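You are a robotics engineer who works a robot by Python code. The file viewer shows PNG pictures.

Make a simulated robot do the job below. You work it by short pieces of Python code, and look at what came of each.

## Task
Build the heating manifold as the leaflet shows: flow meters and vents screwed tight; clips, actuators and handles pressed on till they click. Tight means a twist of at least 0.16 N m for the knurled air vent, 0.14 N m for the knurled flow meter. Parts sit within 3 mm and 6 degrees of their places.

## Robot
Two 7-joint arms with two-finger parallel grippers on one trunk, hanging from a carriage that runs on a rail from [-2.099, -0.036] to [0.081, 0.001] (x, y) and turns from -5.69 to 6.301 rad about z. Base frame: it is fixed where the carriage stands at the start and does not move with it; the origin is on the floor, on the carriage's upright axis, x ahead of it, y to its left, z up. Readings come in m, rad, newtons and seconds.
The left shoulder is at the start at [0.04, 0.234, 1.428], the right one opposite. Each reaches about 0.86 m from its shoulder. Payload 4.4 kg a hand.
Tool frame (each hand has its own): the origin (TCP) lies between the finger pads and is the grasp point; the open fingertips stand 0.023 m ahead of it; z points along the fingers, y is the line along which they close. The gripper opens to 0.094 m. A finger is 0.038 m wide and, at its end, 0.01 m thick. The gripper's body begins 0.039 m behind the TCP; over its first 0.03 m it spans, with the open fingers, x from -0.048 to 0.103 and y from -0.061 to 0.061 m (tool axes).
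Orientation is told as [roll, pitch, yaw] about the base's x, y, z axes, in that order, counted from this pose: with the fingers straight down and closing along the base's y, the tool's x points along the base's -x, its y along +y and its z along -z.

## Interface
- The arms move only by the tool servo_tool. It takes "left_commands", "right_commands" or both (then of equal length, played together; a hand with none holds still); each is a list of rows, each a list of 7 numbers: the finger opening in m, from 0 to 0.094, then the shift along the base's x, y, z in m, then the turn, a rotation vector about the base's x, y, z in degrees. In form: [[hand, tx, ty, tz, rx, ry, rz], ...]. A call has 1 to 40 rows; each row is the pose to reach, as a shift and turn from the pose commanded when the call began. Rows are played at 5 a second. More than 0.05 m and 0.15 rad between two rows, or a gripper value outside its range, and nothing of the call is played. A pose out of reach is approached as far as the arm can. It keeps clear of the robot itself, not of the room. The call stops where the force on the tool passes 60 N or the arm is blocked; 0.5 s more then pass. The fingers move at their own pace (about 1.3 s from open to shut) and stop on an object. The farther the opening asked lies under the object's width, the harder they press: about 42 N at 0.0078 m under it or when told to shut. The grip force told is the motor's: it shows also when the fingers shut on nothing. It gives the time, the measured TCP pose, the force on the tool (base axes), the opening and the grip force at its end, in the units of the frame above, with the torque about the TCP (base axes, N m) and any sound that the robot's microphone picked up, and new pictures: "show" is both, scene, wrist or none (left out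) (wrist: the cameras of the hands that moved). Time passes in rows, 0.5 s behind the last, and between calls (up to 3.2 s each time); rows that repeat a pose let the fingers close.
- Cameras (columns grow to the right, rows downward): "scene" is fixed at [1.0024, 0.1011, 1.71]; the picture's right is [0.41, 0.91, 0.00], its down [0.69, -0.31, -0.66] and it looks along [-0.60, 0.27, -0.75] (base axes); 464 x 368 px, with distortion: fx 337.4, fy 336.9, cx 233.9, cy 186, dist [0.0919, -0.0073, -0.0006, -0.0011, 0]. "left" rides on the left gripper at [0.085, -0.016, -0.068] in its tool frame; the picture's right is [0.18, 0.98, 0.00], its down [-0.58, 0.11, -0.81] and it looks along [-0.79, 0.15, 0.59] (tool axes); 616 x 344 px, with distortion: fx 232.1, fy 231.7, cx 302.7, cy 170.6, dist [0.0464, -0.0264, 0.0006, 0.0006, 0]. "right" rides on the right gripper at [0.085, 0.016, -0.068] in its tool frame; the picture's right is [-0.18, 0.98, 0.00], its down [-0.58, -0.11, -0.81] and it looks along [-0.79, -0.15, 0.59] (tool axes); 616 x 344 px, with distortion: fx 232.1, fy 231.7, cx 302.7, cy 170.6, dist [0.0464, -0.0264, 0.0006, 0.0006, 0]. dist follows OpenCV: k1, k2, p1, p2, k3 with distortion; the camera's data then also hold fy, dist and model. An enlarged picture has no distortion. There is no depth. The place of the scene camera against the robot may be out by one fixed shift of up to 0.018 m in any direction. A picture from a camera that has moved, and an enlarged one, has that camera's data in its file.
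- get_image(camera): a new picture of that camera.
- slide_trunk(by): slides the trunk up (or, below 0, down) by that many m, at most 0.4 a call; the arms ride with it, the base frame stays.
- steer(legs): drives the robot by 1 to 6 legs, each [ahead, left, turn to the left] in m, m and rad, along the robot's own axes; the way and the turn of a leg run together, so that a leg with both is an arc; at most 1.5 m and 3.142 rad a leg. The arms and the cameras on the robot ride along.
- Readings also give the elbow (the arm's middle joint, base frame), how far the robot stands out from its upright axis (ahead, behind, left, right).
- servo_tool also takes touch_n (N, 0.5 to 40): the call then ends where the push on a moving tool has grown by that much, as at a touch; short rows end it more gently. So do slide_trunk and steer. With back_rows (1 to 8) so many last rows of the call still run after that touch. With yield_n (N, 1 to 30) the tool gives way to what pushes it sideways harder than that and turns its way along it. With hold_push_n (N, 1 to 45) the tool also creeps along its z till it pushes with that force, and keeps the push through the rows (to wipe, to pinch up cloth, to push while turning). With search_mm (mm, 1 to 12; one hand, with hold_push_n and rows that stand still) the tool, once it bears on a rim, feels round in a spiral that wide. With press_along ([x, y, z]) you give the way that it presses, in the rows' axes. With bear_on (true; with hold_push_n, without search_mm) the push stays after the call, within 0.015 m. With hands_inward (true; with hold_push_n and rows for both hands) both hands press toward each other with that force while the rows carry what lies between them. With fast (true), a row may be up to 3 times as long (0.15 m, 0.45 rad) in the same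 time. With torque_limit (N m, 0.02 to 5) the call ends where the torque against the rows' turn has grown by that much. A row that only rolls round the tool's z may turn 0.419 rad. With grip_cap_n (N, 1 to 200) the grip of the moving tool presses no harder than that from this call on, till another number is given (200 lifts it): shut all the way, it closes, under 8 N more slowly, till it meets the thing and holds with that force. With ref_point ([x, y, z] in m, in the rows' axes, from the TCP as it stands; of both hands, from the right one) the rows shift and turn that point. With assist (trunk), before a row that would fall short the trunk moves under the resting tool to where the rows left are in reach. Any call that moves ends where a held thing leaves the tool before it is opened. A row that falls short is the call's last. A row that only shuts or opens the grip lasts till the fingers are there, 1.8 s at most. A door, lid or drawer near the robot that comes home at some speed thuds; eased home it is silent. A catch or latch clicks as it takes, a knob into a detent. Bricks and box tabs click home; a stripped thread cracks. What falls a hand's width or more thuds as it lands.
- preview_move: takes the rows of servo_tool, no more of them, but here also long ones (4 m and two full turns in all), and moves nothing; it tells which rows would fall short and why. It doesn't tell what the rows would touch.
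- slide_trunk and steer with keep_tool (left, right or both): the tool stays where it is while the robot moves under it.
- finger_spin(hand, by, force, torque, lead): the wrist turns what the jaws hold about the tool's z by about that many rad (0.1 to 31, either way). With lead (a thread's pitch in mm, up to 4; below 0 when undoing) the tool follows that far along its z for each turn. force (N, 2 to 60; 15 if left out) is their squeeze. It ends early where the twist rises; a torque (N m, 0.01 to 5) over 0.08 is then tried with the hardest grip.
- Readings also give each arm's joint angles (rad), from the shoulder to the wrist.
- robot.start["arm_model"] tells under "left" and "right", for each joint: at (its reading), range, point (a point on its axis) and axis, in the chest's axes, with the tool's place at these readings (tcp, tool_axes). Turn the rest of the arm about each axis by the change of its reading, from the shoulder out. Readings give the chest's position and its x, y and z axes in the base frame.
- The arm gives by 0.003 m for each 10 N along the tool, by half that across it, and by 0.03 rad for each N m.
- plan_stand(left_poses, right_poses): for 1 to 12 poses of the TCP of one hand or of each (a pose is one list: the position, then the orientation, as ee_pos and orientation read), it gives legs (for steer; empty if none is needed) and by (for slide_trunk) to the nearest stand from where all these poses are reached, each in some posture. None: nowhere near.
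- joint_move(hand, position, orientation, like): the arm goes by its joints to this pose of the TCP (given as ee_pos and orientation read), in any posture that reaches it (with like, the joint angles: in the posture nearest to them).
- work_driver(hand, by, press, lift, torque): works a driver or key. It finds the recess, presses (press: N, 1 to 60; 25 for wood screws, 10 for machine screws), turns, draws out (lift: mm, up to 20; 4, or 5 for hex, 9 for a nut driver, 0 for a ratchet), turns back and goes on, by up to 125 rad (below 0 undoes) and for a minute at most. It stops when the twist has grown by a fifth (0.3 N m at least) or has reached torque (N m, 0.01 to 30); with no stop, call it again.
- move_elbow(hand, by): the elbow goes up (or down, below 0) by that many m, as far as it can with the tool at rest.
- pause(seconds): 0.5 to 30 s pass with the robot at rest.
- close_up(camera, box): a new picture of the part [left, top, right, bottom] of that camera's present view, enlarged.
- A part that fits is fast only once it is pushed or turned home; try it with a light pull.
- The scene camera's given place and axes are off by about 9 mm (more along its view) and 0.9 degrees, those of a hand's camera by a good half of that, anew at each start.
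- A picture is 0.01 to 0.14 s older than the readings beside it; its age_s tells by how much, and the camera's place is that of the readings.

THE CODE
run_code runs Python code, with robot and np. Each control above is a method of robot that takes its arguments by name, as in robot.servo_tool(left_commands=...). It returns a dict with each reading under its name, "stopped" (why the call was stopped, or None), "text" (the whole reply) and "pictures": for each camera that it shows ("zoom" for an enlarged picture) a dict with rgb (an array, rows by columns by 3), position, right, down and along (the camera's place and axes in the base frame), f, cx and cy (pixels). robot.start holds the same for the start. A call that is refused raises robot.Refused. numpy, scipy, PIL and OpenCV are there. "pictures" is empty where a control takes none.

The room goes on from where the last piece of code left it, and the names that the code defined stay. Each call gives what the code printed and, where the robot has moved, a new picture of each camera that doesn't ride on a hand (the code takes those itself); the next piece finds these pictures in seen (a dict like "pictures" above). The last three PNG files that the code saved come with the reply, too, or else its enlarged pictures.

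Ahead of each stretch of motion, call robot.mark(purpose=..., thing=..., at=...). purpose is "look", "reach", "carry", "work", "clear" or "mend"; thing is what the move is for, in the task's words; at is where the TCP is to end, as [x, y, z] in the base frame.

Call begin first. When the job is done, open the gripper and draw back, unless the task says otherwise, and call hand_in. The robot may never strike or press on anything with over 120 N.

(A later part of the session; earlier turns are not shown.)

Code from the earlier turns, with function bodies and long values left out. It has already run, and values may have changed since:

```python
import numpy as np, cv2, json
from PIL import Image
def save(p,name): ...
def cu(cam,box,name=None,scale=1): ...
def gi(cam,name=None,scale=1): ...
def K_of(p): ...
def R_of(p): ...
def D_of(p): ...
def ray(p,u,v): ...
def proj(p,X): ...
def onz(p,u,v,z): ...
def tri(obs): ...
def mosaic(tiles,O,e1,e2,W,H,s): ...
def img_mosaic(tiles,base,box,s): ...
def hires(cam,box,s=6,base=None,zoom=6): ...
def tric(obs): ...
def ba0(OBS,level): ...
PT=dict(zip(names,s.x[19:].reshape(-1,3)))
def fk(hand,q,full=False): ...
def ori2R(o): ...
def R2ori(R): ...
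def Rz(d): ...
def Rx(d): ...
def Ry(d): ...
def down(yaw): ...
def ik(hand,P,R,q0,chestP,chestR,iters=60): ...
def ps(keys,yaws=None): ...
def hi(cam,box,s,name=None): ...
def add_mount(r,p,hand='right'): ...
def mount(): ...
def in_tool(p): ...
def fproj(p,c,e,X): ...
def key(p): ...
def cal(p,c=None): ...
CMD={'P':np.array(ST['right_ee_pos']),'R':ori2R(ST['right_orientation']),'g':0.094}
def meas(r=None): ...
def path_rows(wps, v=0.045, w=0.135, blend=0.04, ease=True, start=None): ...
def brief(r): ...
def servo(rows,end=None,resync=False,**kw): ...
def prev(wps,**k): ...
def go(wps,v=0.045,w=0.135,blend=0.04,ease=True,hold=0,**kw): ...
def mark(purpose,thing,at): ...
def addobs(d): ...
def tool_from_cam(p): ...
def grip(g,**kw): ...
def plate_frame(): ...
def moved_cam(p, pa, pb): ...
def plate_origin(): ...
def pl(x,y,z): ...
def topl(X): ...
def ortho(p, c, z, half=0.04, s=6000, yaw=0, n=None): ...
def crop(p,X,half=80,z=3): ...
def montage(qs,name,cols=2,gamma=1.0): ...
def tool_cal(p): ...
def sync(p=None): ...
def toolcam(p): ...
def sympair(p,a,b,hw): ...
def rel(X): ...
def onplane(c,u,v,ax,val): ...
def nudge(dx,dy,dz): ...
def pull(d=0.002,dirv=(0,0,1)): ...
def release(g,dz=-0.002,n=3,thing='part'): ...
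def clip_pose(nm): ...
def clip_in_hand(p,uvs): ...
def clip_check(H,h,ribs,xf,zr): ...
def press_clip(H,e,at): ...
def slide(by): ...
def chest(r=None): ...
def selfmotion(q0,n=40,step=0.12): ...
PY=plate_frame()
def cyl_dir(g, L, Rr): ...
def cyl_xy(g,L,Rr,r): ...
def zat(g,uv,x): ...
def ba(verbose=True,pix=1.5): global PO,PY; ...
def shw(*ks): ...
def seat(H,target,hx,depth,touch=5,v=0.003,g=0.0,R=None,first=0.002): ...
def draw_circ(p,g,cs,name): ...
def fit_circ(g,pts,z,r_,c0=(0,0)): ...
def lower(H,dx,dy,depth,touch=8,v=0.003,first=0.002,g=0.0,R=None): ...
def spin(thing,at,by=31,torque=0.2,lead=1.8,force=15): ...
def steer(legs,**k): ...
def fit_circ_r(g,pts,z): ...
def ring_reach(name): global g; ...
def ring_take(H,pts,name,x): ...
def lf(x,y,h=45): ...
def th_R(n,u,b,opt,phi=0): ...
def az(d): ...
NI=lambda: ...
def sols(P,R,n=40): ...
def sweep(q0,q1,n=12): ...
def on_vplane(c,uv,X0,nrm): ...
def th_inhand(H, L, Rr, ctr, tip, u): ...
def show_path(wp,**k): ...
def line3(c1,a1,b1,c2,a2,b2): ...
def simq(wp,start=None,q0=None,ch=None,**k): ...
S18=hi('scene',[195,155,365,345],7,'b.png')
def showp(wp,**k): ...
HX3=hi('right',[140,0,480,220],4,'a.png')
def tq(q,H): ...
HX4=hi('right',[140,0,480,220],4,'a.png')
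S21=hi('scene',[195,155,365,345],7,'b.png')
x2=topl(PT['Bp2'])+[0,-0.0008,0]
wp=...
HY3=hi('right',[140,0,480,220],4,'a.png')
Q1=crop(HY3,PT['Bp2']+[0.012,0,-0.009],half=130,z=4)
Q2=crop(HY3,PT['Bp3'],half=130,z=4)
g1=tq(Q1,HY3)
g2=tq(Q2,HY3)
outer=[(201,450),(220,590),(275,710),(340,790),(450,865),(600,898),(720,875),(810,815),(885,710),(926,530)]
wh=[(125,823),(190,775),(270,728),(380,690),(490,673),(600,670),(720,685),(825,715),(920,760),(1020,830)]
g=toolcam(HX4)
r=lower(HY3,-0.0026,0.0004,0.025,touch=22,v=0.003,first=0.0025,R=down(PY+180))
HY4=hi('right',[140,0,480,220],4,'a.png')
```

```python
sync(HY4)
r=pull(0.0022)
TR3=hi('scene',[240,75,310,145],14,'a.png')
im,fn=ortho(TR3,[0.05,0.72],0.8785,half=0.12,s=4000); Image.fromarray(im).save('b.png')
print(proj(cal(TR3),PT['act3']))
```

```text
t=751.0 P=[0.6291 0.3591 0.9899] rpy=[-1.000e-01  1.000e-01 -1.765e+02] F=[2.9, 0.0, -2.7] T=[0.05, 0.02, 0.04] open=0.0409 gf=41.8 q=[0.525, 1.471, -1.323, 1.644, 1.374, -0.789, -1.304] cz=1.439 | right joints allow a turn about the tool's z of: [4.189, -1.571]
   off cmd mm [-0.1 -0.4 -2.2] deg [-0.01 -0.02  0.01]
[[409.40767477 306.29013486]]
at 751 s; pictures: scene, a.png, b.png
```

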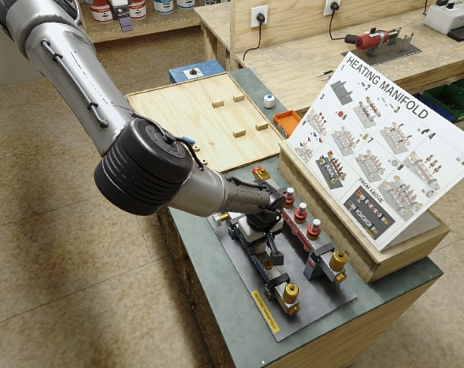

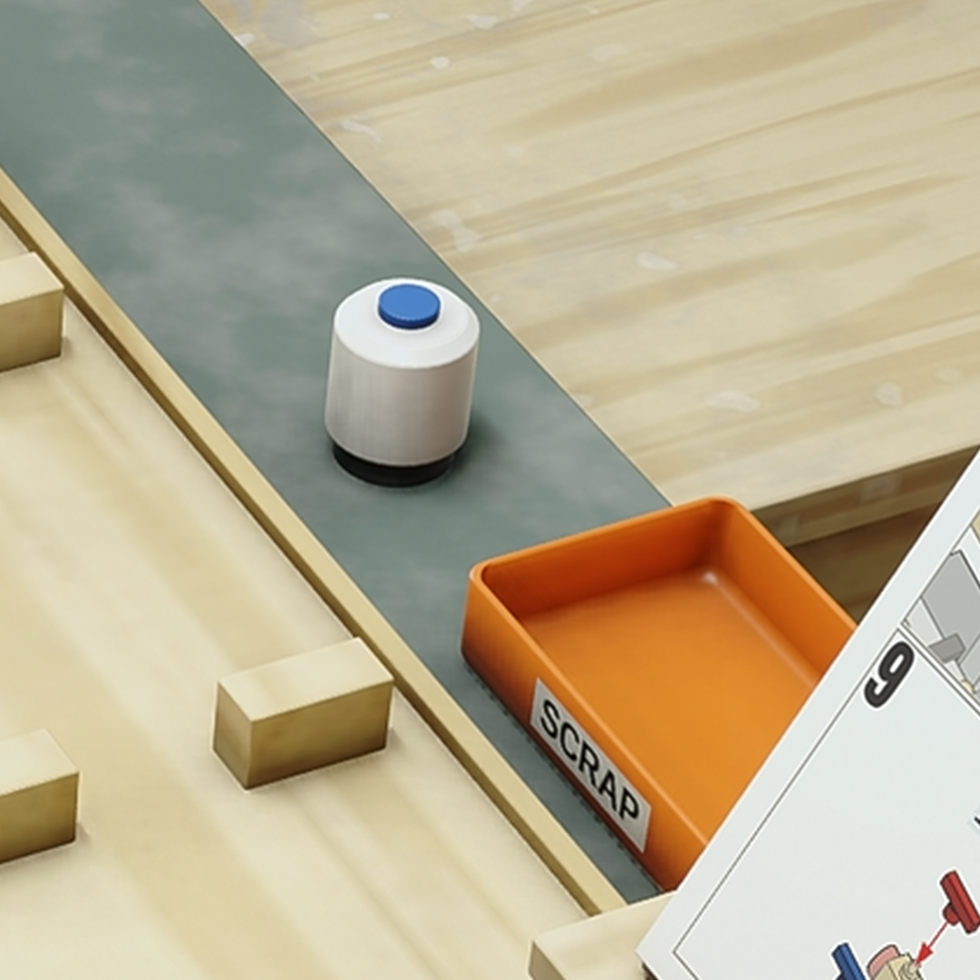

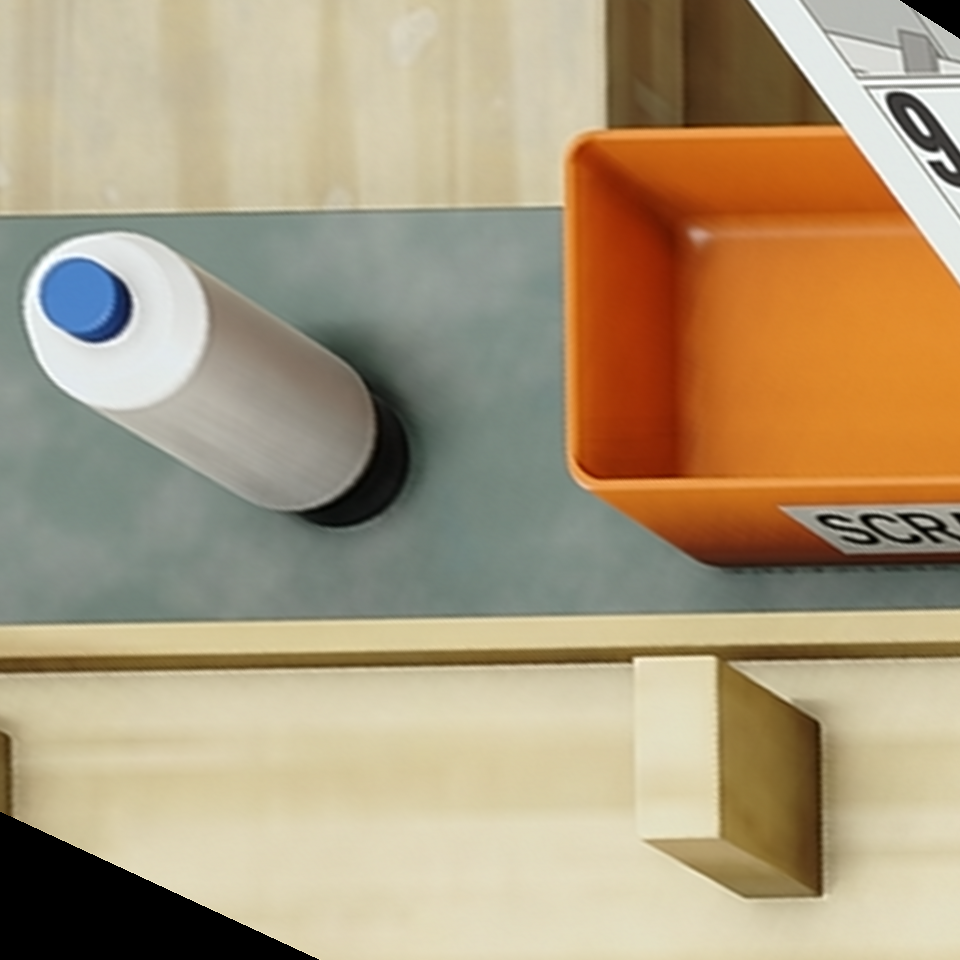

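```python
r=servo([[0,-0.0003,0,0.0012,0,0,0],[0,-0.0003,0,0.0016,0,0,0],[0,-0.0003,0,0.0016,0,0,0],[0,-0.0003,0,0.0016,0,0,0]])
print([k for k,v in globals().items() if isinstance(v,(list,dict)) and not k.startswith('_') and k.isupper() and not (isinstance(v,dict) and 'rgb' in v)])
```

```text
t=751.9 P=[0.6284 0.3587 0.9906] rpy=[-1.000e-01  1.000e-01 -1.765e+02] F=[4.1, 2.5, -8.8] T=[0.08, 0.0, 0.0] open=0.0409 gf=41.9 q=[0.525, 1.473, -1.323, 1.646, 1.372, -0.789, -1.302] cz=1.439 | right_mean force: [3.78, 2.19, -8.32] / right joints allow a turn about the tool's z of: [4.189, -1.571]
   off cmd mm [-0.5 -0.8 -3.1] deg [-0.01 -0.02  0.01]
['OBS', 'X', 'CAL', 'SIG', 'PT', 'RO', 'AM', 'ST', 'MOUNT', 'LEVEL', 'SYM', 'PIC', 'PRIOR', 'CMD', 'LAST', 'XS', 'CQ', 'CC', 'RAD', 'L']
at 752 s; pictures: scene
```

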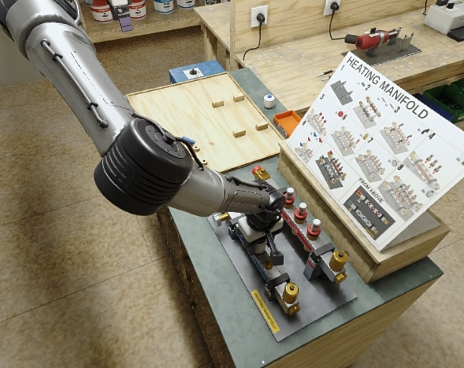

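```python
Pm=meas()[0]
mark('reach','actuator',Pm+Rz(PY)@[-0.0548,0,0])
d0=Pm-CMD['P']+[0,0,-0.0005]
sh=Rz(PY)@[-0.0545,0.0003,0]
rows=[[0.058,*d0,0,0,0]]*3+[[0.058,*(d0+sh*t),0,0,0] for t in (0.2,0.55,0.85,1.0)]
r=servo(rows)
HZ=hi('right',[160,20,460,240],4,'a.png'); add_mount(r,HZ)
print((topl(tool_cal(HZ)[0])*1000).round(1),(topl(meas()[0])*1000).round(1))
```

```text
t=753.7 P=[0.5732 0.357  0.9882] rpy=[-1.000e-01  1.000e-01 -1.765e+02] F=[-0.9, 0.0, -0.3] T=[0.0, 0.02, -0.04] open=0.0579 gf=0.0 q=[0.52, 1.442, -1.314, 1.784, 1.213, -0.841, -1.082] cz=1.439 | right joints allow a turn about the tool's z of: [4.014, -1.92]
   off cmd mm [-0.8  1.3 -1.9] deg [-0.01 -0.02  0.01]
[-57.6   0.6 101.8] [-5.73e+01  1.00e-01  1.01e+02]
at 754 s; pictures: scene, a.png
```

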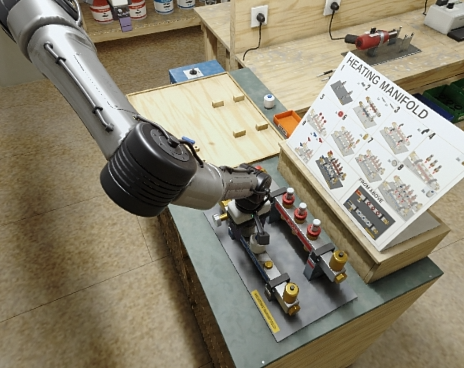

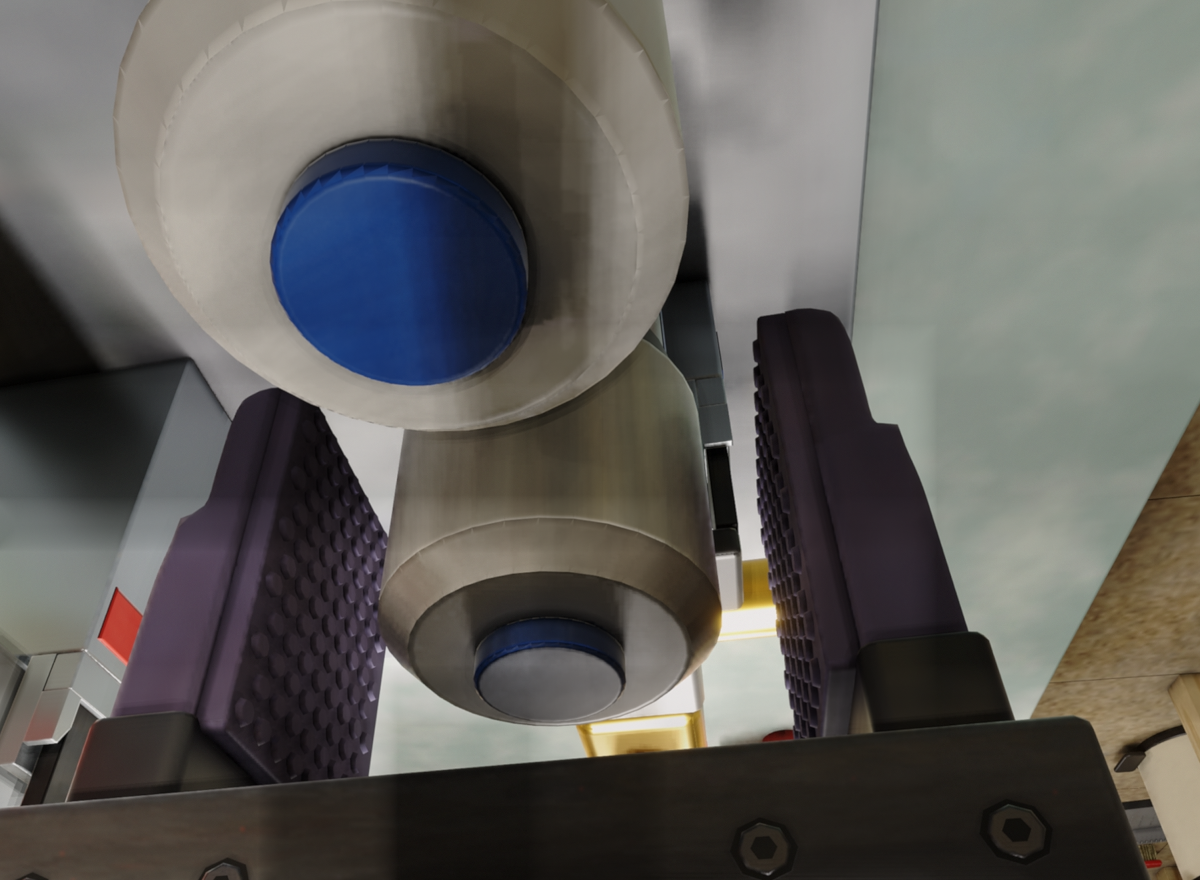

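```python
sync(HZ)
mark('work','actuator',CMD['P'])
r=servo([[0,0,0,0,0,0,0]]*5+[[0,0,0,0.002,0,0,0]]+[[0,0,0,0.003,0,0,0]]*3)
```

```text
t=756.3 P=[0.5733 0.3566 0.9882] rpy=[-1.000e-01  1.000e-01 -1.765e+02] F=[1.7, 1.1, -9.0] T=[0.03, -0.02, 0.02] open=0.0405 gf=41.8 q=[0.52, 1.443, -1.314, 1.784, 1.213, -0.841, -1.082] cz=1.439 | right_mean force: [1.86, 2.21, -9.14] / right joints allow a turn about the tool's z of: [4.014, -1.92]
   off cmd mm [ 0.3 -0.6 -3.4] deg [ 0.02 -0.06 -0.01]
at 756 s; pictures: scene
```

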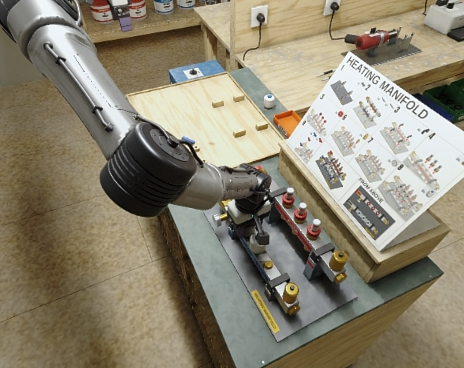

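```python
A=PT['act3']
print(robot.plan_stand(right_poses=[[A[0],A[1],0.913,0,0,np.radians(-95)],[A[0],A[1],0.98,0,0,np.radians(-95)]])['text'])
cP,cR=chest(); C0=np.array([0.0811,0.0052,0])
P0=CMD['P']; R0_=CMD['R']
M=np.array([0.42,0.36,1.08])
wp=[(P0+[0,0,0.055],None,0.066),(M,down(200),0.066)]
Q,e,end=simq(wp); print(len(Q),e,Q[-1].round(2))
for turn in (35,40,45,50):
    Rt=Rz(turn); ch=(C0+Rt@(cP-C0),Rt@cR); st={'P':C0+Rt@(end['P']-C0),'R':Rt@end['R'],'g':0.066}
    wp2=[([A[0],A[1]-0.03,1.0],down(265),0.066),([A[0],A[1],0.97],None,0.066),([A[0],A[1],0.913],None,0.066)]
    Q2,e,_=simq(wp2,start=st,q0=Q[-1],ch=ch); sh_=ch[0]+ch[1]@[0.04,-0.2344,0]
    p,Rr_,pts,ax=fk('right',Q2[-1],True)
    print(turn,st['P'].round(3),len(Q2),round(e,4),Q2[-1].round(2),'wrist dist',np.linalg.norm(np.array([A[0],A[1],0.913+0.162])-sh_).round(3),'elbow',(ch[0]+ch[1]@pts[3]).round(2),'left hand',(C0+Rt@(np.array([-0.371,0.277,1.139])-C0)).round(2))
```

```text
legs: [[0.0, 0.0, 1.047]]
by: -0.2
7 1.8850833621718185e-05 [ 0.66  1.35 -1.22  2.2   1.08 -1.25 -0.93]
35 [0.155 0.49  1.08 ] 10 0.0001 [ 0.9   0.51 -1.22  0.56  1.26 -1.08 -2.34] wrist dist 0.691 elbow [0.18 0.49 1.24] left hand [-0.45 -0.03  1.14]
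40 [0.113 0.495 1.08 ] 10 0.0001 [ 0.84  0.68 -1.22  0.74  1.28 -1.07 -2.23] wrist dist 0.676 elbow [0.2  0.51 1.24] left hand [-0.44 -0.08  1.14]
45 [0.07  0.496 1.08 ] 9 0.0001 [ 0.77  0.82 -1.22  0.87  1.32 -1.04 -2.16] wrist dist 0.662 elbow [0.21 0.53 1.25] left hand [-0.43 -0.12  1.14]
50 [0.027 0.493 1.08 ] 9 0.0001 [ 0.7   0.95 -1.22  0.97  1.38 -0.98 -2.11] wrist dist 0.649 elbow [0.21 0.54 1.26] left hand [-0.42 -0.17  1.14]
at 756 s; pictures: scene
```

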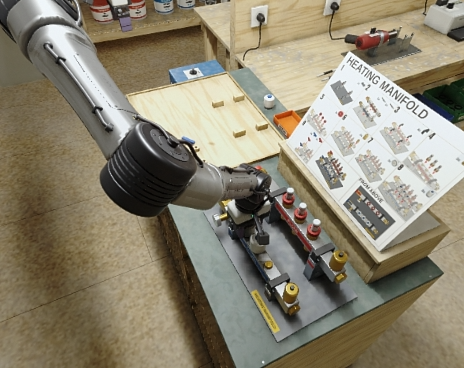

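```python
mark('clear','actuator',M)
r=servo([[0.066,0,0,-0.003,0,0,0]]*2)
P0=CMD['P']
wp=[(P0+[0,0,0.06],None,0.066),(M,down(200),0.066)]
r=go(wp)
mark('reach','actuator',[A[0],A[1],0.913])
r=steer([[0,0,np.radians(45)]])
wp=[([A[0]+0.005,A[1]-0.03,1.0],down(245),0.066),([A[0],A[1],0.97],None,0.066),([A[0],A[1],0.913],None,0.066)]
pr=prev(wp); showp(wp)
HZ1=hi('right',[100,0,520,260],3,'a.png'); add_mount(r,HZ1)
print(proj(cal(HZ1),A))
```

```text
t=757.2 P=[0.5732 0.3568 0.9883] rpy=[-1.000e-01  1.000e-01 -1.765e+02] F=[0.5, 0.0, 0.0] T=[-0.03, -0.01, -0.01] open=0.0656 gf=0.1 q=[0.52, 1.442, -1.312, 1.785, 1.213, -0.841, -1.082] cz=1.4391 | right joints allow a turn about the tool's z of: [4.014, -1.92]
   off cmd mm [ 0.2 -0.4 -0.3] deg [ 0.02 -0.06 -0.01]
t=758.9 P=[0.4187 0.3584 1.0817] rpy=[ 1.000e-01 -2.000e-01 -1.602e+02] F=[1.1, 0.2, 0.3] T=[-0.02, 0.0, -0.03] open=0.0656 gf=0.1 q=[0.634, 1.349, -1.194, 2.21, 1.086, -1.26, -0.93] cz=1.439 | right joints allow a turn about the tool's z of: [4.014, -2.094]
   off cmd mm [-1.3 -1.6  1.7] deg [-0.11  0.14 -0.2 ]
t=761.2 P=[0.0639 0.4945 1.0801] rpy=[   0.2   -0.2 -114.8] F=[0.4, 0.4, -0.2] T=[0.01, 0.03, 0.0] open=0.0656 gf=0.1 q=[0.634, 1.349, -1.194, 2.21, 1.087, -1.258, -0.932] cz=1.439 | 
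[0.0773, 0.0031, 2.454]
9 every row is in reach
[0.061 0.509 1.074] [-560.  182.  187.]
[0.055 0.537 1.063] [-564.  211.  176.]
[0.046 0.578 1.047] [-571.  252.  160.]
[0.037 0.619 1.031] [-577.  293.  143.]
[0.028 0.66  1.015] [-583.  335.  127.]
[0.02  0.699 0.995] [-589.  374.  108.]
[0.015 0.724 0.96 ] [-592.  400.   73.]
[0.015 0.726 0.929] [-592.  402.   41.]
[0.015 0.726 0.913] [-592.  402.   26.]
[[ -945.79773793 -1408.56087461]]
at 761 s; pictures: scene, a.png
```

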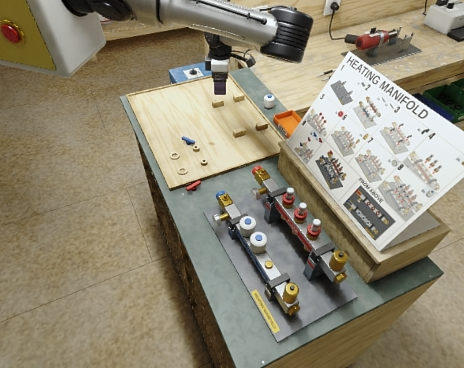

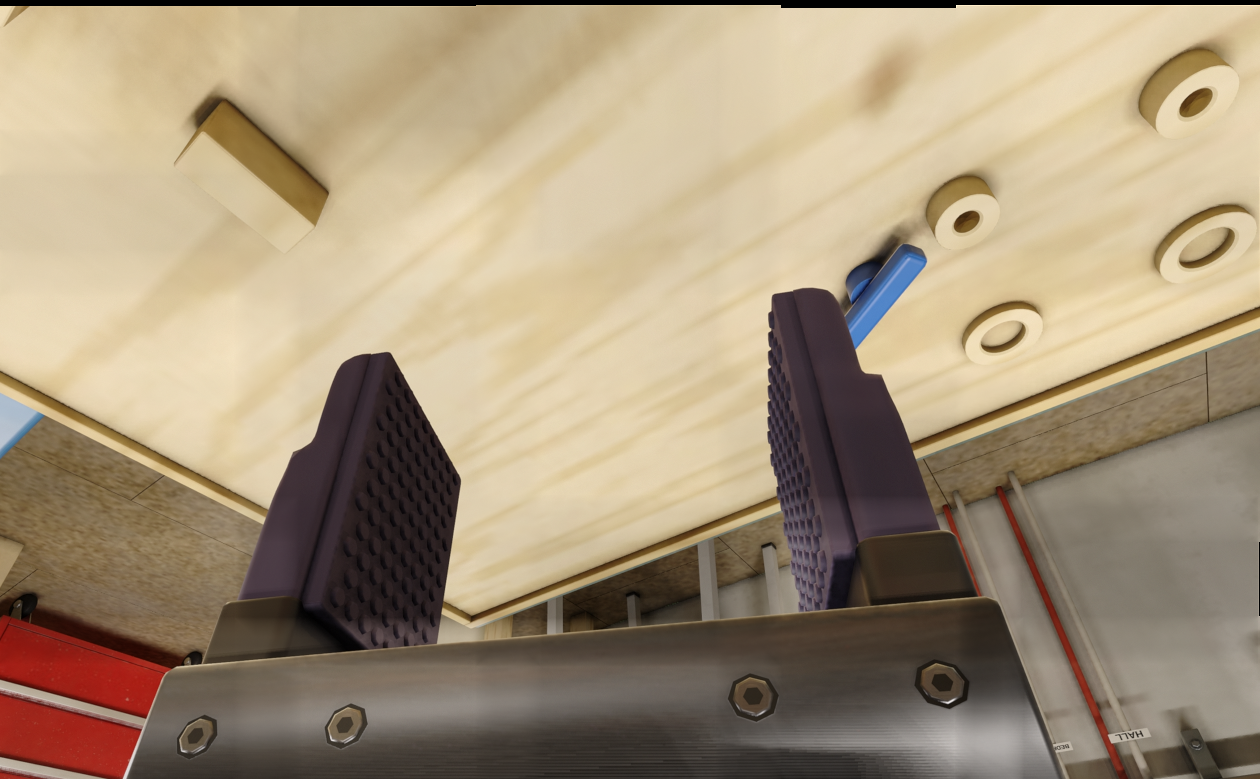

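```python
TR4=hi('scene',[160,125,225,200],16,'b.png')
S22=hi('scene',[195,155,365,345],7)
mark('reach','actuator',[A[0],A[1],0.913])
r=go(wp)
HZ2=hi('right',[160,20,460,240],4,'a.png'); add_mount(r,HZ2)
```

```text
t=763.4 P=[0.0156 0.7264 0.9149] rpy=[ 1.000e-01 -5.000e-01 -1.149e+02] F=[1.3, -0.6, -0.8] T=[0.0, 0.02, 0.01] open=0.0656 gf=0.1 q=[0.726, 0.831, -1.131, 0.887, 1.283, -1.066, -1.826] cz=1.4391 | right joints allow a turn about the tool's z of: [4.887, -1.222]
   off cmd mm [0.5 0.3 1.9] deg [-0.52  0.11  0.12]
at 763 s; pictures: scene, b.png, a.png
```

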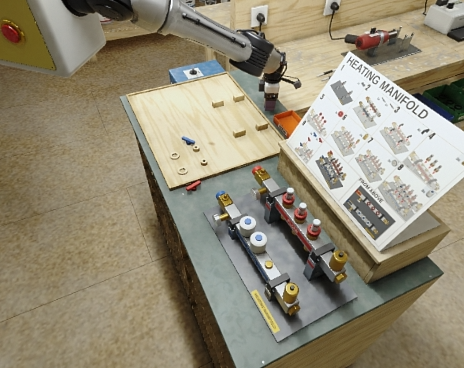

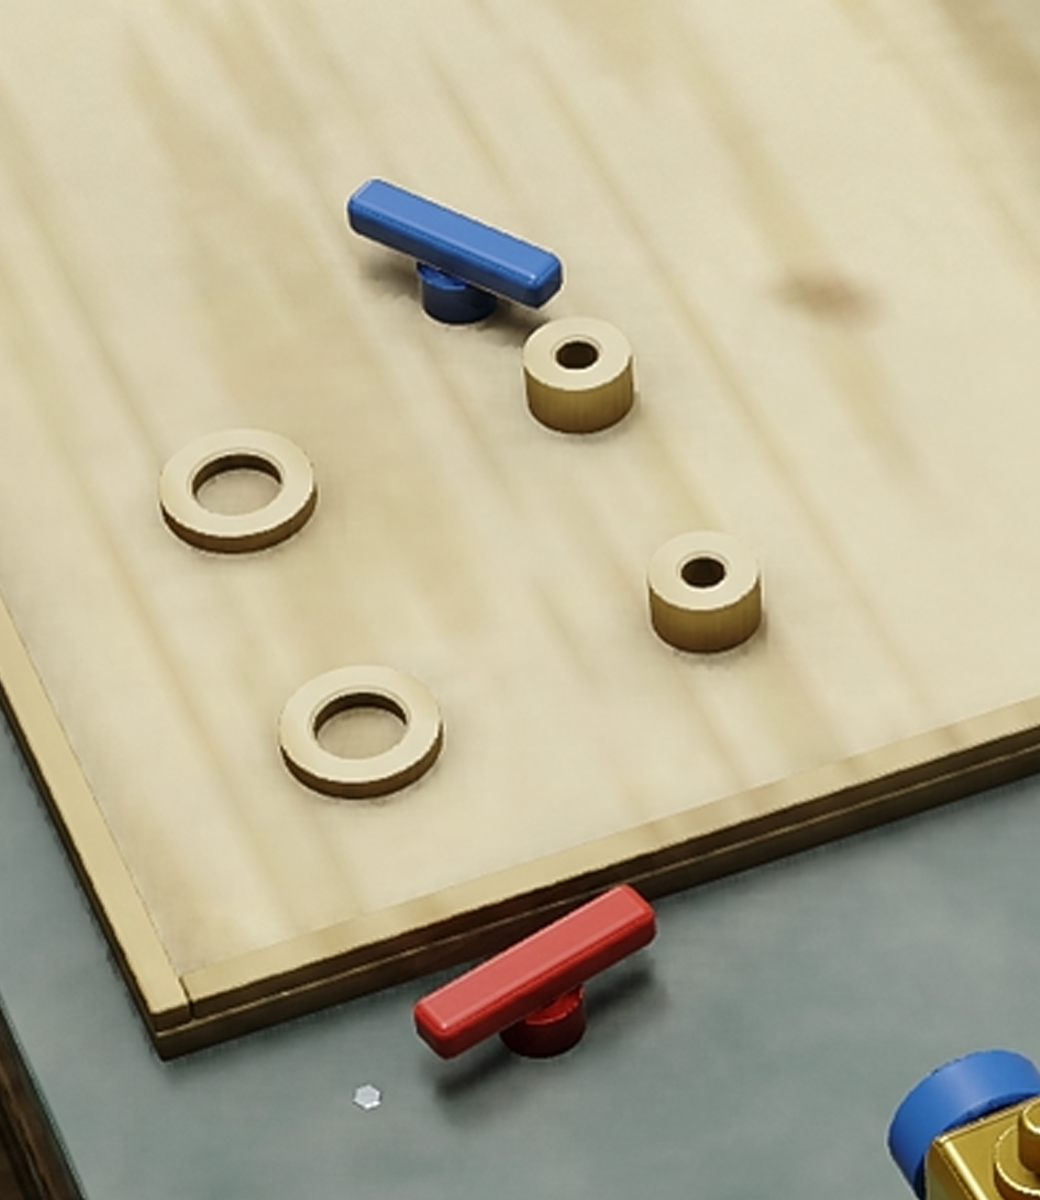

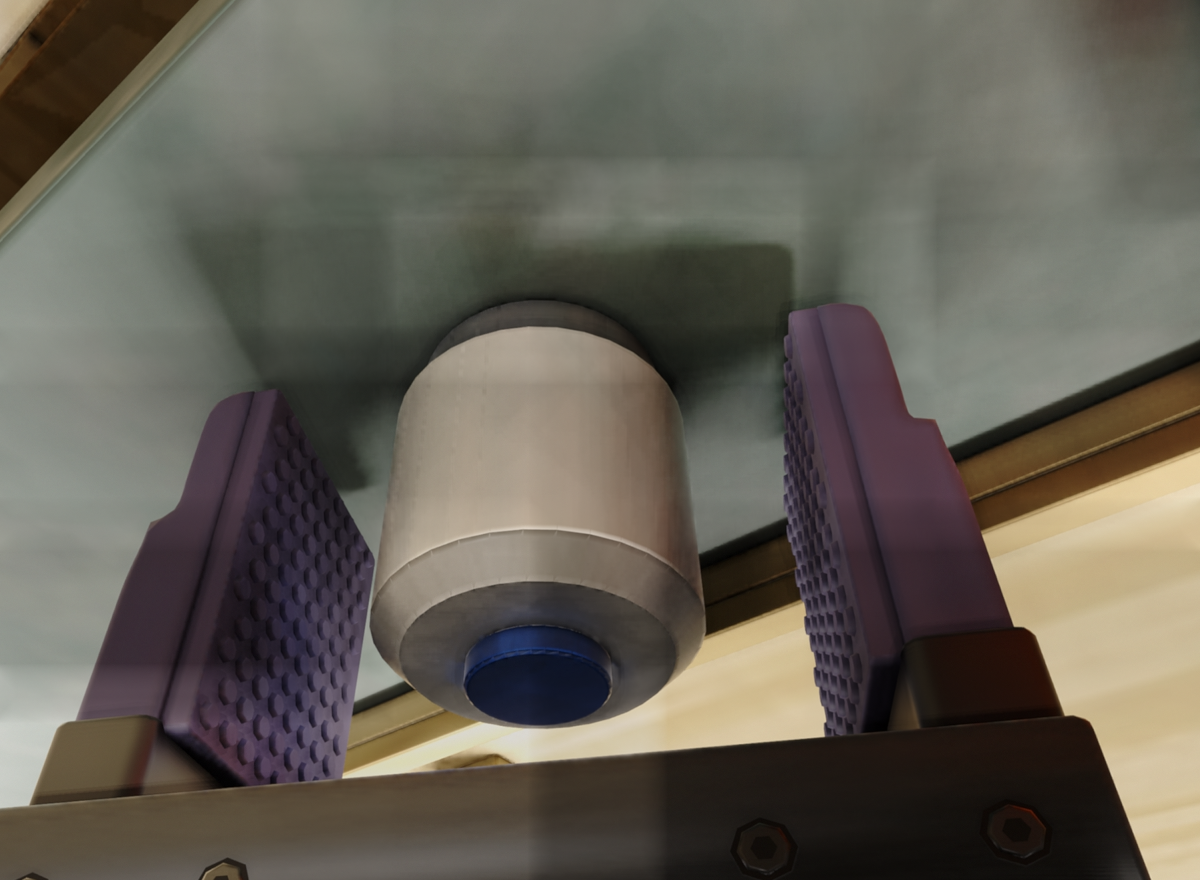

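```python
g=toolcam(HZ2)
c,_,_=cyl_xy(g,[(376,590),(394,440)],[(701,590),(685,440)],0.02095); print(c)
print(tool_cal(HZ2)[0],np.degrees(R2ori(tool_cal(HZ2)[1])))
```

```text
[-0.00117894 -0.00206002]
[0.01531854 0.72730647 0.91579922] [   0.19090901   -0.38750447 -114.94191705]
at 763 s; pictures: none, as the robot has not moved
```

```python
Pg,Rg=sync(HZ2)
d=Rg@[-0.0012,-0.0020,0]+[0,0,-0.001]
mark('reach','actuator',Pg+d)
r=servo([[0.05,*d,0,0,0],[0.0,*d,0,0,0]]+[[0.0,*d,0,0,0]]*3)
HZ3=hi('right',[160,20,460,240],4,'a.png'); add_mount(r,HZ3)
assert 0.038<r['right_opening']<0.043
P0=CMD['P']
wp=[(P0+[0,0,0.05],None,0),([0.03,0.66,1.03],down(245),0),([0.055,0.51,1.085],down(240),0)]
pr=prev(wp)
```

```text
t=764.9 P=[0.0143 0.7255 0.9134] rpy=[ 1.000e-01  0.000e+00 -1.149e+02] F=[0.3, -0.5, -1.0] T=[-0.02, 0.0, -0.03] open=0.0408 gf=42.0 q=[0.726, 0.827, -1.133, 0.892, 1.272, -1.061, -1.813] cz=1.439 | right_mean force: [0.03, 0.27, -0.2] / right joints allow a turn about the tool's z of: [4.887, -1.222]
   off cmd mm [ 1.2 -1.1 -1. ] deg [ 0.43 -0.16  0.03]
9 every row is in reach
at 765 s; pictures: scene, a.png
```

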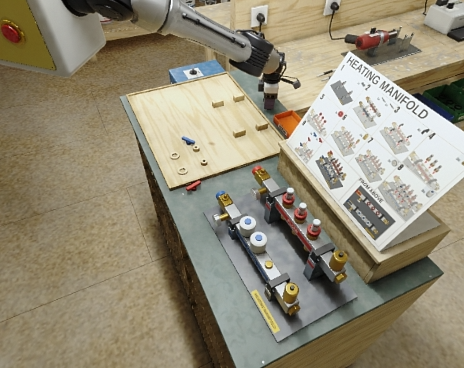

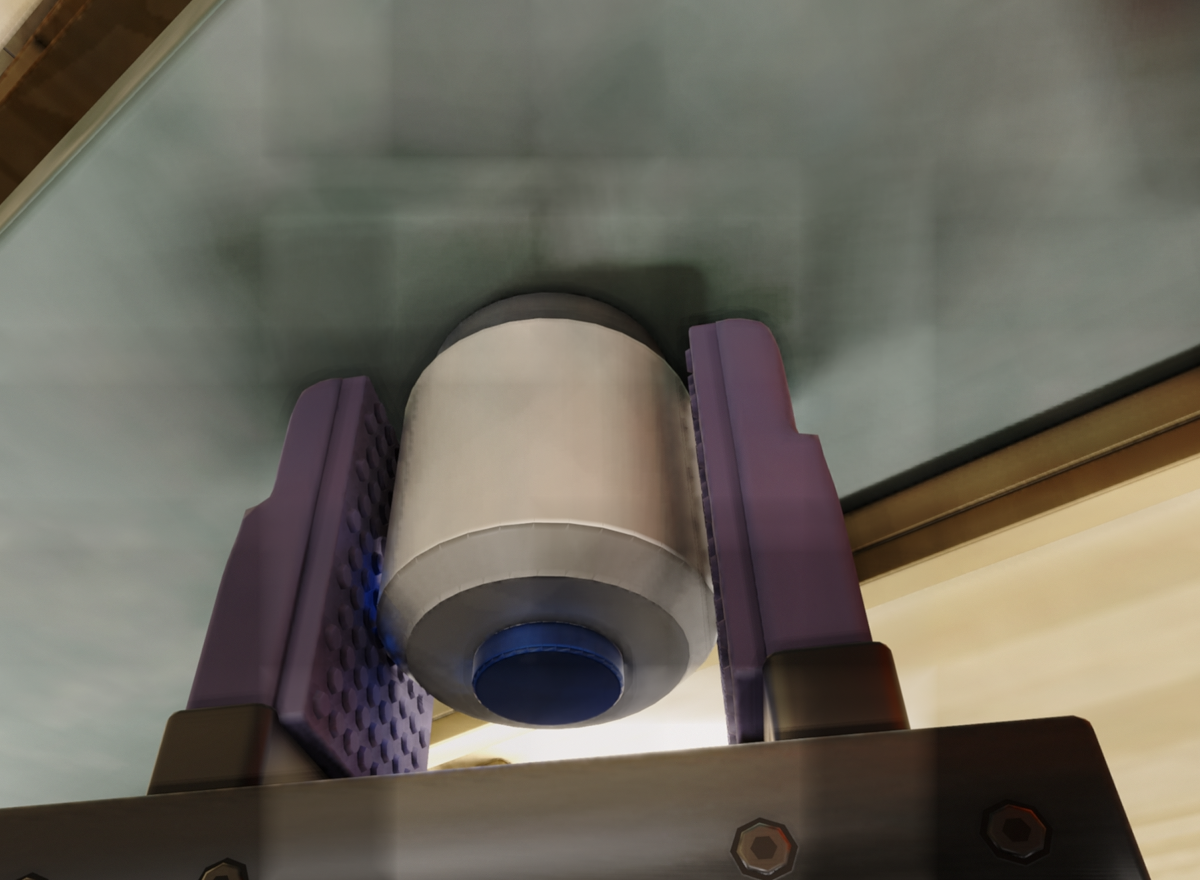

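```python
x3=topl(PT['Bp3'])+[-0.0008,-0.0008,0]
mark('carry','actuator',pl(x3[0],x3[1],0.101))
r=go(wp)
r=steer([[0,0,-np.radians(45)]])
Rp=down(PY+180)
wp=[(pl(-0.06,0,0.18),Rp,0),(pl(x3[0],x3[1],0.176),Rp,0),(pl(x3[0],x3[1],0.1165),Rp,0)]
pr=prev(wp,blend=0.025); showp(wp,blend=0.025)
```

```text
t=767.3 P=[0.0541 0.5115 1.0835] rpy=[ 1.000e-01  4.000e-01 -1.201e+02] F=[-0.1, -0.6, -1.2] T=[0.02, 0.0, 0.0] open=0.0408 gf=41.7 q=[0.628, 1.323, -1.145, 2.161, 1.105, -1.292, -0.88] cz=1.4393 | right joints allow a turn about the tool's z of: [3.84, -2.094]
   off cmd mm [-0.9  1.5 -1.5] deg [ 0.29 -0.3  -0.09]
t=769.6 P=[0.4237 0.3756 1.0841] rpy=[   0.     0.4 -165.6] F=[0.5, 0.0, -1.6] T=[0.0, -0.02, 0.03] open=0.0408 gf=42.1 q=[0.628, 1.323, -1.143, 2.162, 1.105, -1.292, -0.88] cz=1.4393 | 
[0.0802, 0.0051, 1.656]
9 every row is in reach
[0.439 0.374 1.082] [-190.   25.  195.]
[0.47  0.37  1.079] [-160.   19.  192.]
[0.513 0.364 1.074] [-117.   11.  187.]
[0.557 0.359 1.069] [-73.   3. 182.]
[0.601 0.358 1.066] [-29.  -0. 179.]
[0.645 0.361 1.065] [ 15.  -0. 177.]
[0.684 0.363 1.05 ] [ 53.  -0. 163.]
[0.686 0.363 1.019] [ 55.  -0. 132.]
[0.686 0.363 1.004] [ 55.  -0. 117.]
at 770 s; pictures: scene
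```

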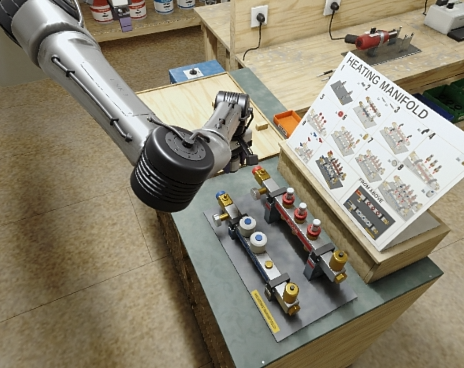

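```python
r=go(wp,blend=0.025)
HZ4=hi('right',[140,0,480,220],4,'a.png'); add_mount(r,HZ4)
S23=hi('scene',[235,220,320,315],12,'b.png')
gw=cal(HZ4)
for k in ['V1','B2a','B2c','B2sa','B2sc','R2a','R2b','Y1','Y2','R1b']: print(k,proj(gw,PT[k]).round(0))
print((topl(tool_cal(HZ4)[0])*1000).round(1),(topl(meas()[0])*1000).round(1),np.degrees(R2ori(tool_cal(HZ4)[1])))
```

```text
t=771.7 P=[0.6834 0.3643 1.0035] rpy=[ 1.000e-01  1.000e-01 -1.762e+02] F=[-0.7, 0.6, -1.5] T=[-0.01, -0.03, -0.01] open=0.0408 gf=42.3 q=[0.438, 1.492, -1.197, 1.503, 1.536, -0.813, -1.543] cz=1.4393 | right joints allow a turn about the tool's z of: [4.538, -1.396]
   off cmd mm [-2.1  1.2 -0.2] deg [-0.05 -0.06  0.4 ]
V1 [[ 284. -392.]]
B2a [[757. -17.]]
B2c [[452.  47.]]
B2sa [[768.  51.]]
B2sc [[432. 123.]]
R2a [[124. 112.]]
R2b [[ 28. -50.]]
Y1 [[920.  64.]]
Y2 [[832.  81.]]
R1b [[443. 663.]]
[ 53.7   0.5 117.7] [ 53.1   0.9 116.3] [ 1.75232426e-01 -3.00152205e-02 -1.76134875e+02]
at 772 s; pictures: scene, a.png, b.png
```

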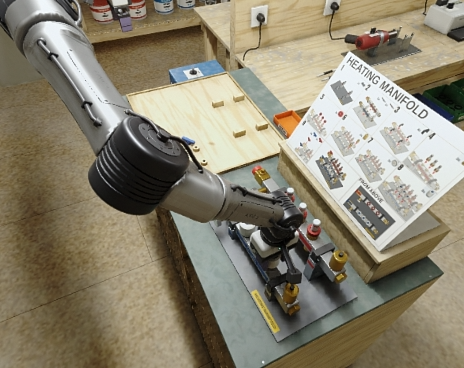

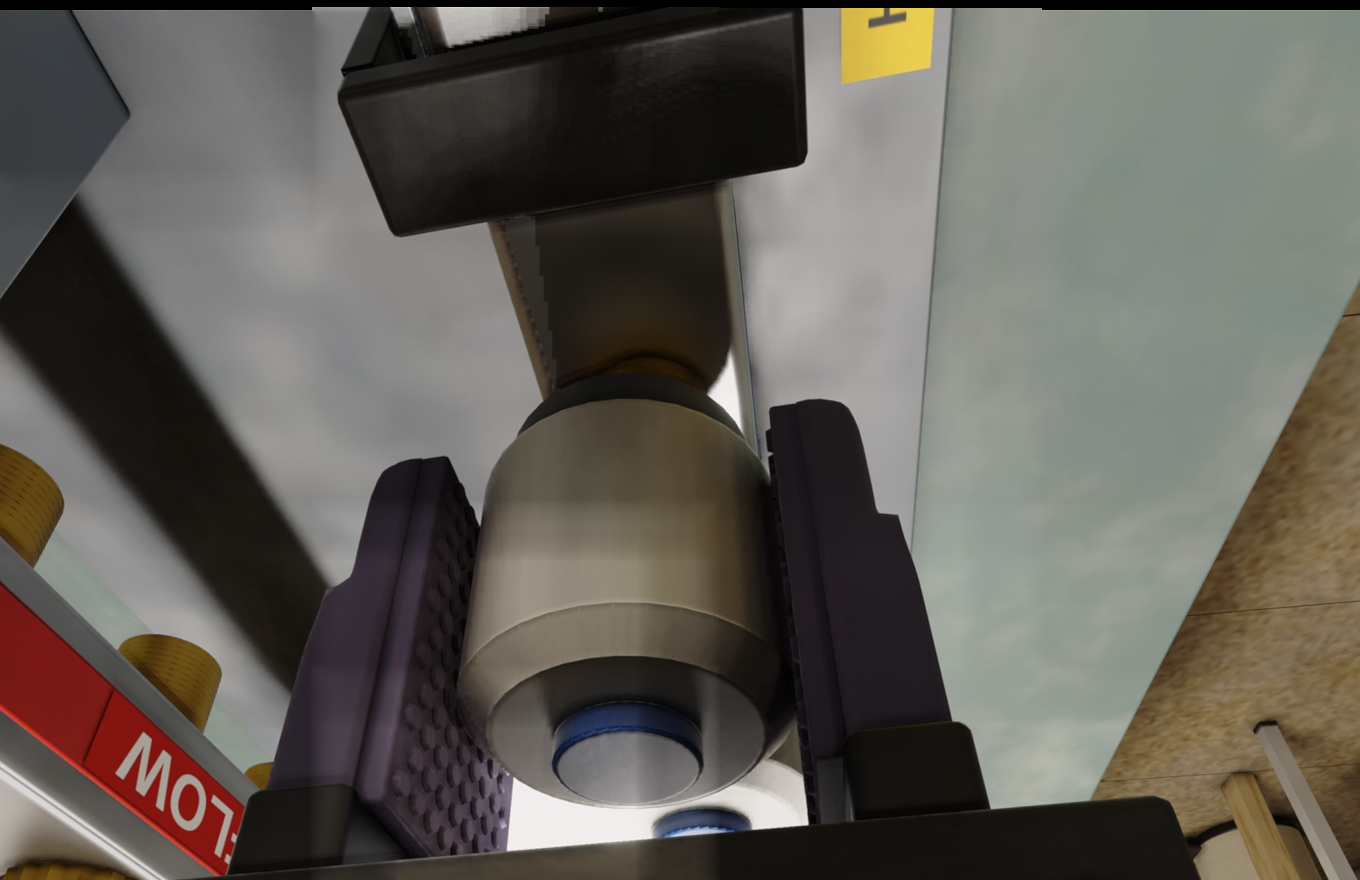

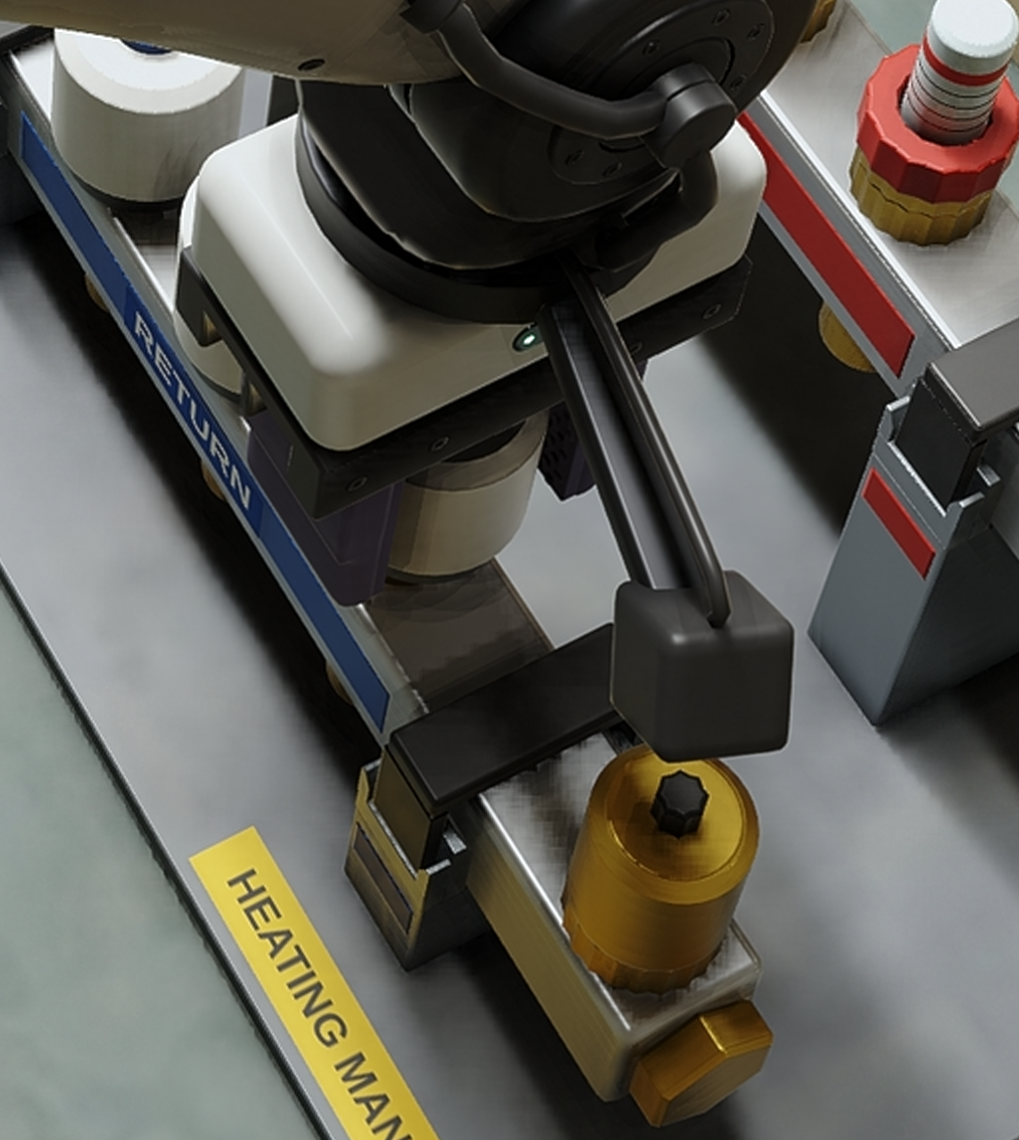

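```python
addobs({'Y1':[(HZ4,930,68)],'Y2':[(HZ4,843,84)],'R2a':[(HZ4,129,114)]})
ba(); Pt,Rt=tool_cal(HZ4); print((topl(Pt)*1000).round(1),np.degrees(R2ori(Rt)))
g=toolcam(HZ4)
for pts in ([(487,223),(543,398)],[(733,182),(757,455)]):
    X=[onz(g,*uv,0.053) for uv in pts]; print((np.array(X)*1000).round(1))
Q1=crop(HZ4,PT['Bp3']+[0.012,0,-0.009],half=130,z=4); Image.fromarray(np.clip(Q1['rgb'].astype(float)*2,0,255).astype(np.uint8)).save('b.png')
shw('Bp1','Bp2','Bp3')
gs=cal(S22); print([(topl(onz(gs,u,v,0.9613))*1000).round(1) for u,v in [(517,766)]])
save(crop(S22,PT['Bp3'],half=60,z=6),'c.png'); print(proj(cal(crop(S22,PT['Bp3'],half=60,z=6)),PT['Bp3']))
```

```text
right [  1.   -1.  -10.3] [-0.09  0.54  0.03] cost 146.2 rms 0.86 PY 3.42 PO [0.6304 0.3602 0.8872]
  big standc right 1405 447 [-0.7  6. ]
[ 53.8   1.9 116.5] [ 1.37890639e-01 -1.08525455e-02 -1.76119918e+02]
[[ 32.9 -14.3  53. ]
 [  3.7 -14.4  53. ]]
[[ 32.3  19.7  53. ]
 [-14.4  18.8  53. ]]
{'Bp1': [-53.9, 0.1, 74.0], 'Bp2': [0.9, 0.2, 74.1], 'Bp3': [56.0, 0.4, 74.1]}
[array([56. , -1.1, 74.1])]
[[362.49555761 361.68265514]]
at 772 s; pictures: b.png, c.png
```

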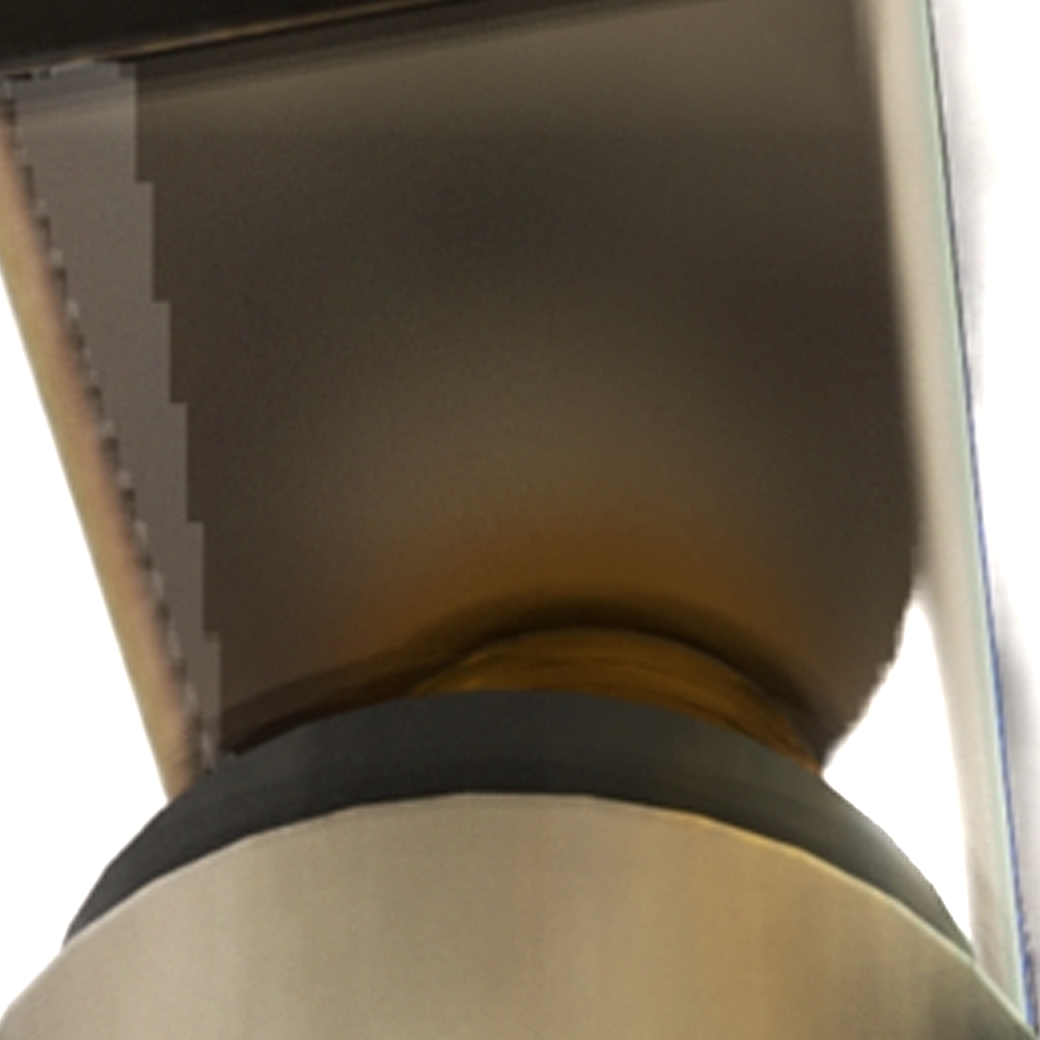

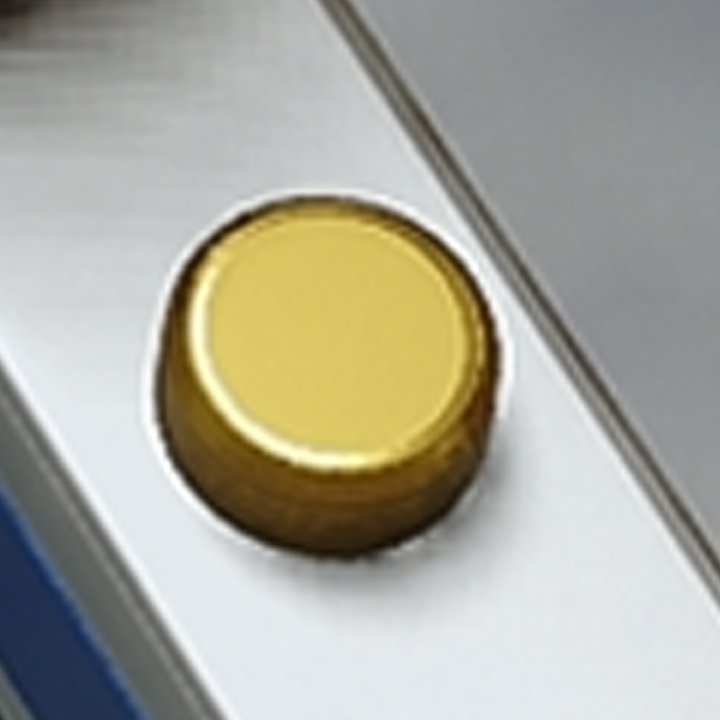

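```python
for S,nm in ((S18,'S18'),(S21,'S21'),(S22,'S22')):
    pass
ims=[crop(S,PT['Bp3'],half=60,z=4)['rgb'] for S in (S18,S21,S22)]+[crop(S,PT['V1'],half=60,z=4)['rgb'] for S in (S18,S21,S22)]
Image.fromarray(np.vstack([np.hstack(ims[:3]),np.hstack(ims[3:])])).save('c.png')
q=crop(S22,PT['Bp3'],half=60,z=6); print((topl(onz(cal(q),337,335,0.9613))*1000).round(1))
g1=tq(Q1,HZ4)
arc=[(420,688),(470,655),(530,633),(600,626),(680,640),(750,682),(815,765)]
for z in (0.050,0.051,0.052): print(z,fit_circ(g1,arc,z,0.0103),fit_circ_r(g1,arc,z))
wh=[(65,943),(150,882),(250,833),(360,805),(475,793),(590,797),(710,818),(800,852),(890,900),(975,960)]
for z in (0.025,0.026,0.027): print(z,fit_circ_r(g1,wh,z))
```

```text
[53.8 -0.1 74.1]
0.05 (array([-0.01,  2.1 ]), array([-0.28, -0.1 ,  0.08,  0.19,  0.22, -0.06, -0.28])) [1.02 2.53 9.36]
0.051 (array([-0.68,  2.01]), array([-0.26, -0.1 ,  0.08,  0.18,  0.2 , -0.07, -0.26])) [0.27 2.39 9.44]
0.052 (array([-1.35,  1.91]), array([-0.24, -0.09,  0.07,  0.17,  0.19, -0.07, -0.23])) [-0.48  2.26  9.51]
0.025 [ 1.02 -0.38 21.06]
0.026 [ 0.08 -0.58 21.27]
0.027 [-0.86 -0.77 21.48]
at 772 s; pictures: c.png
```

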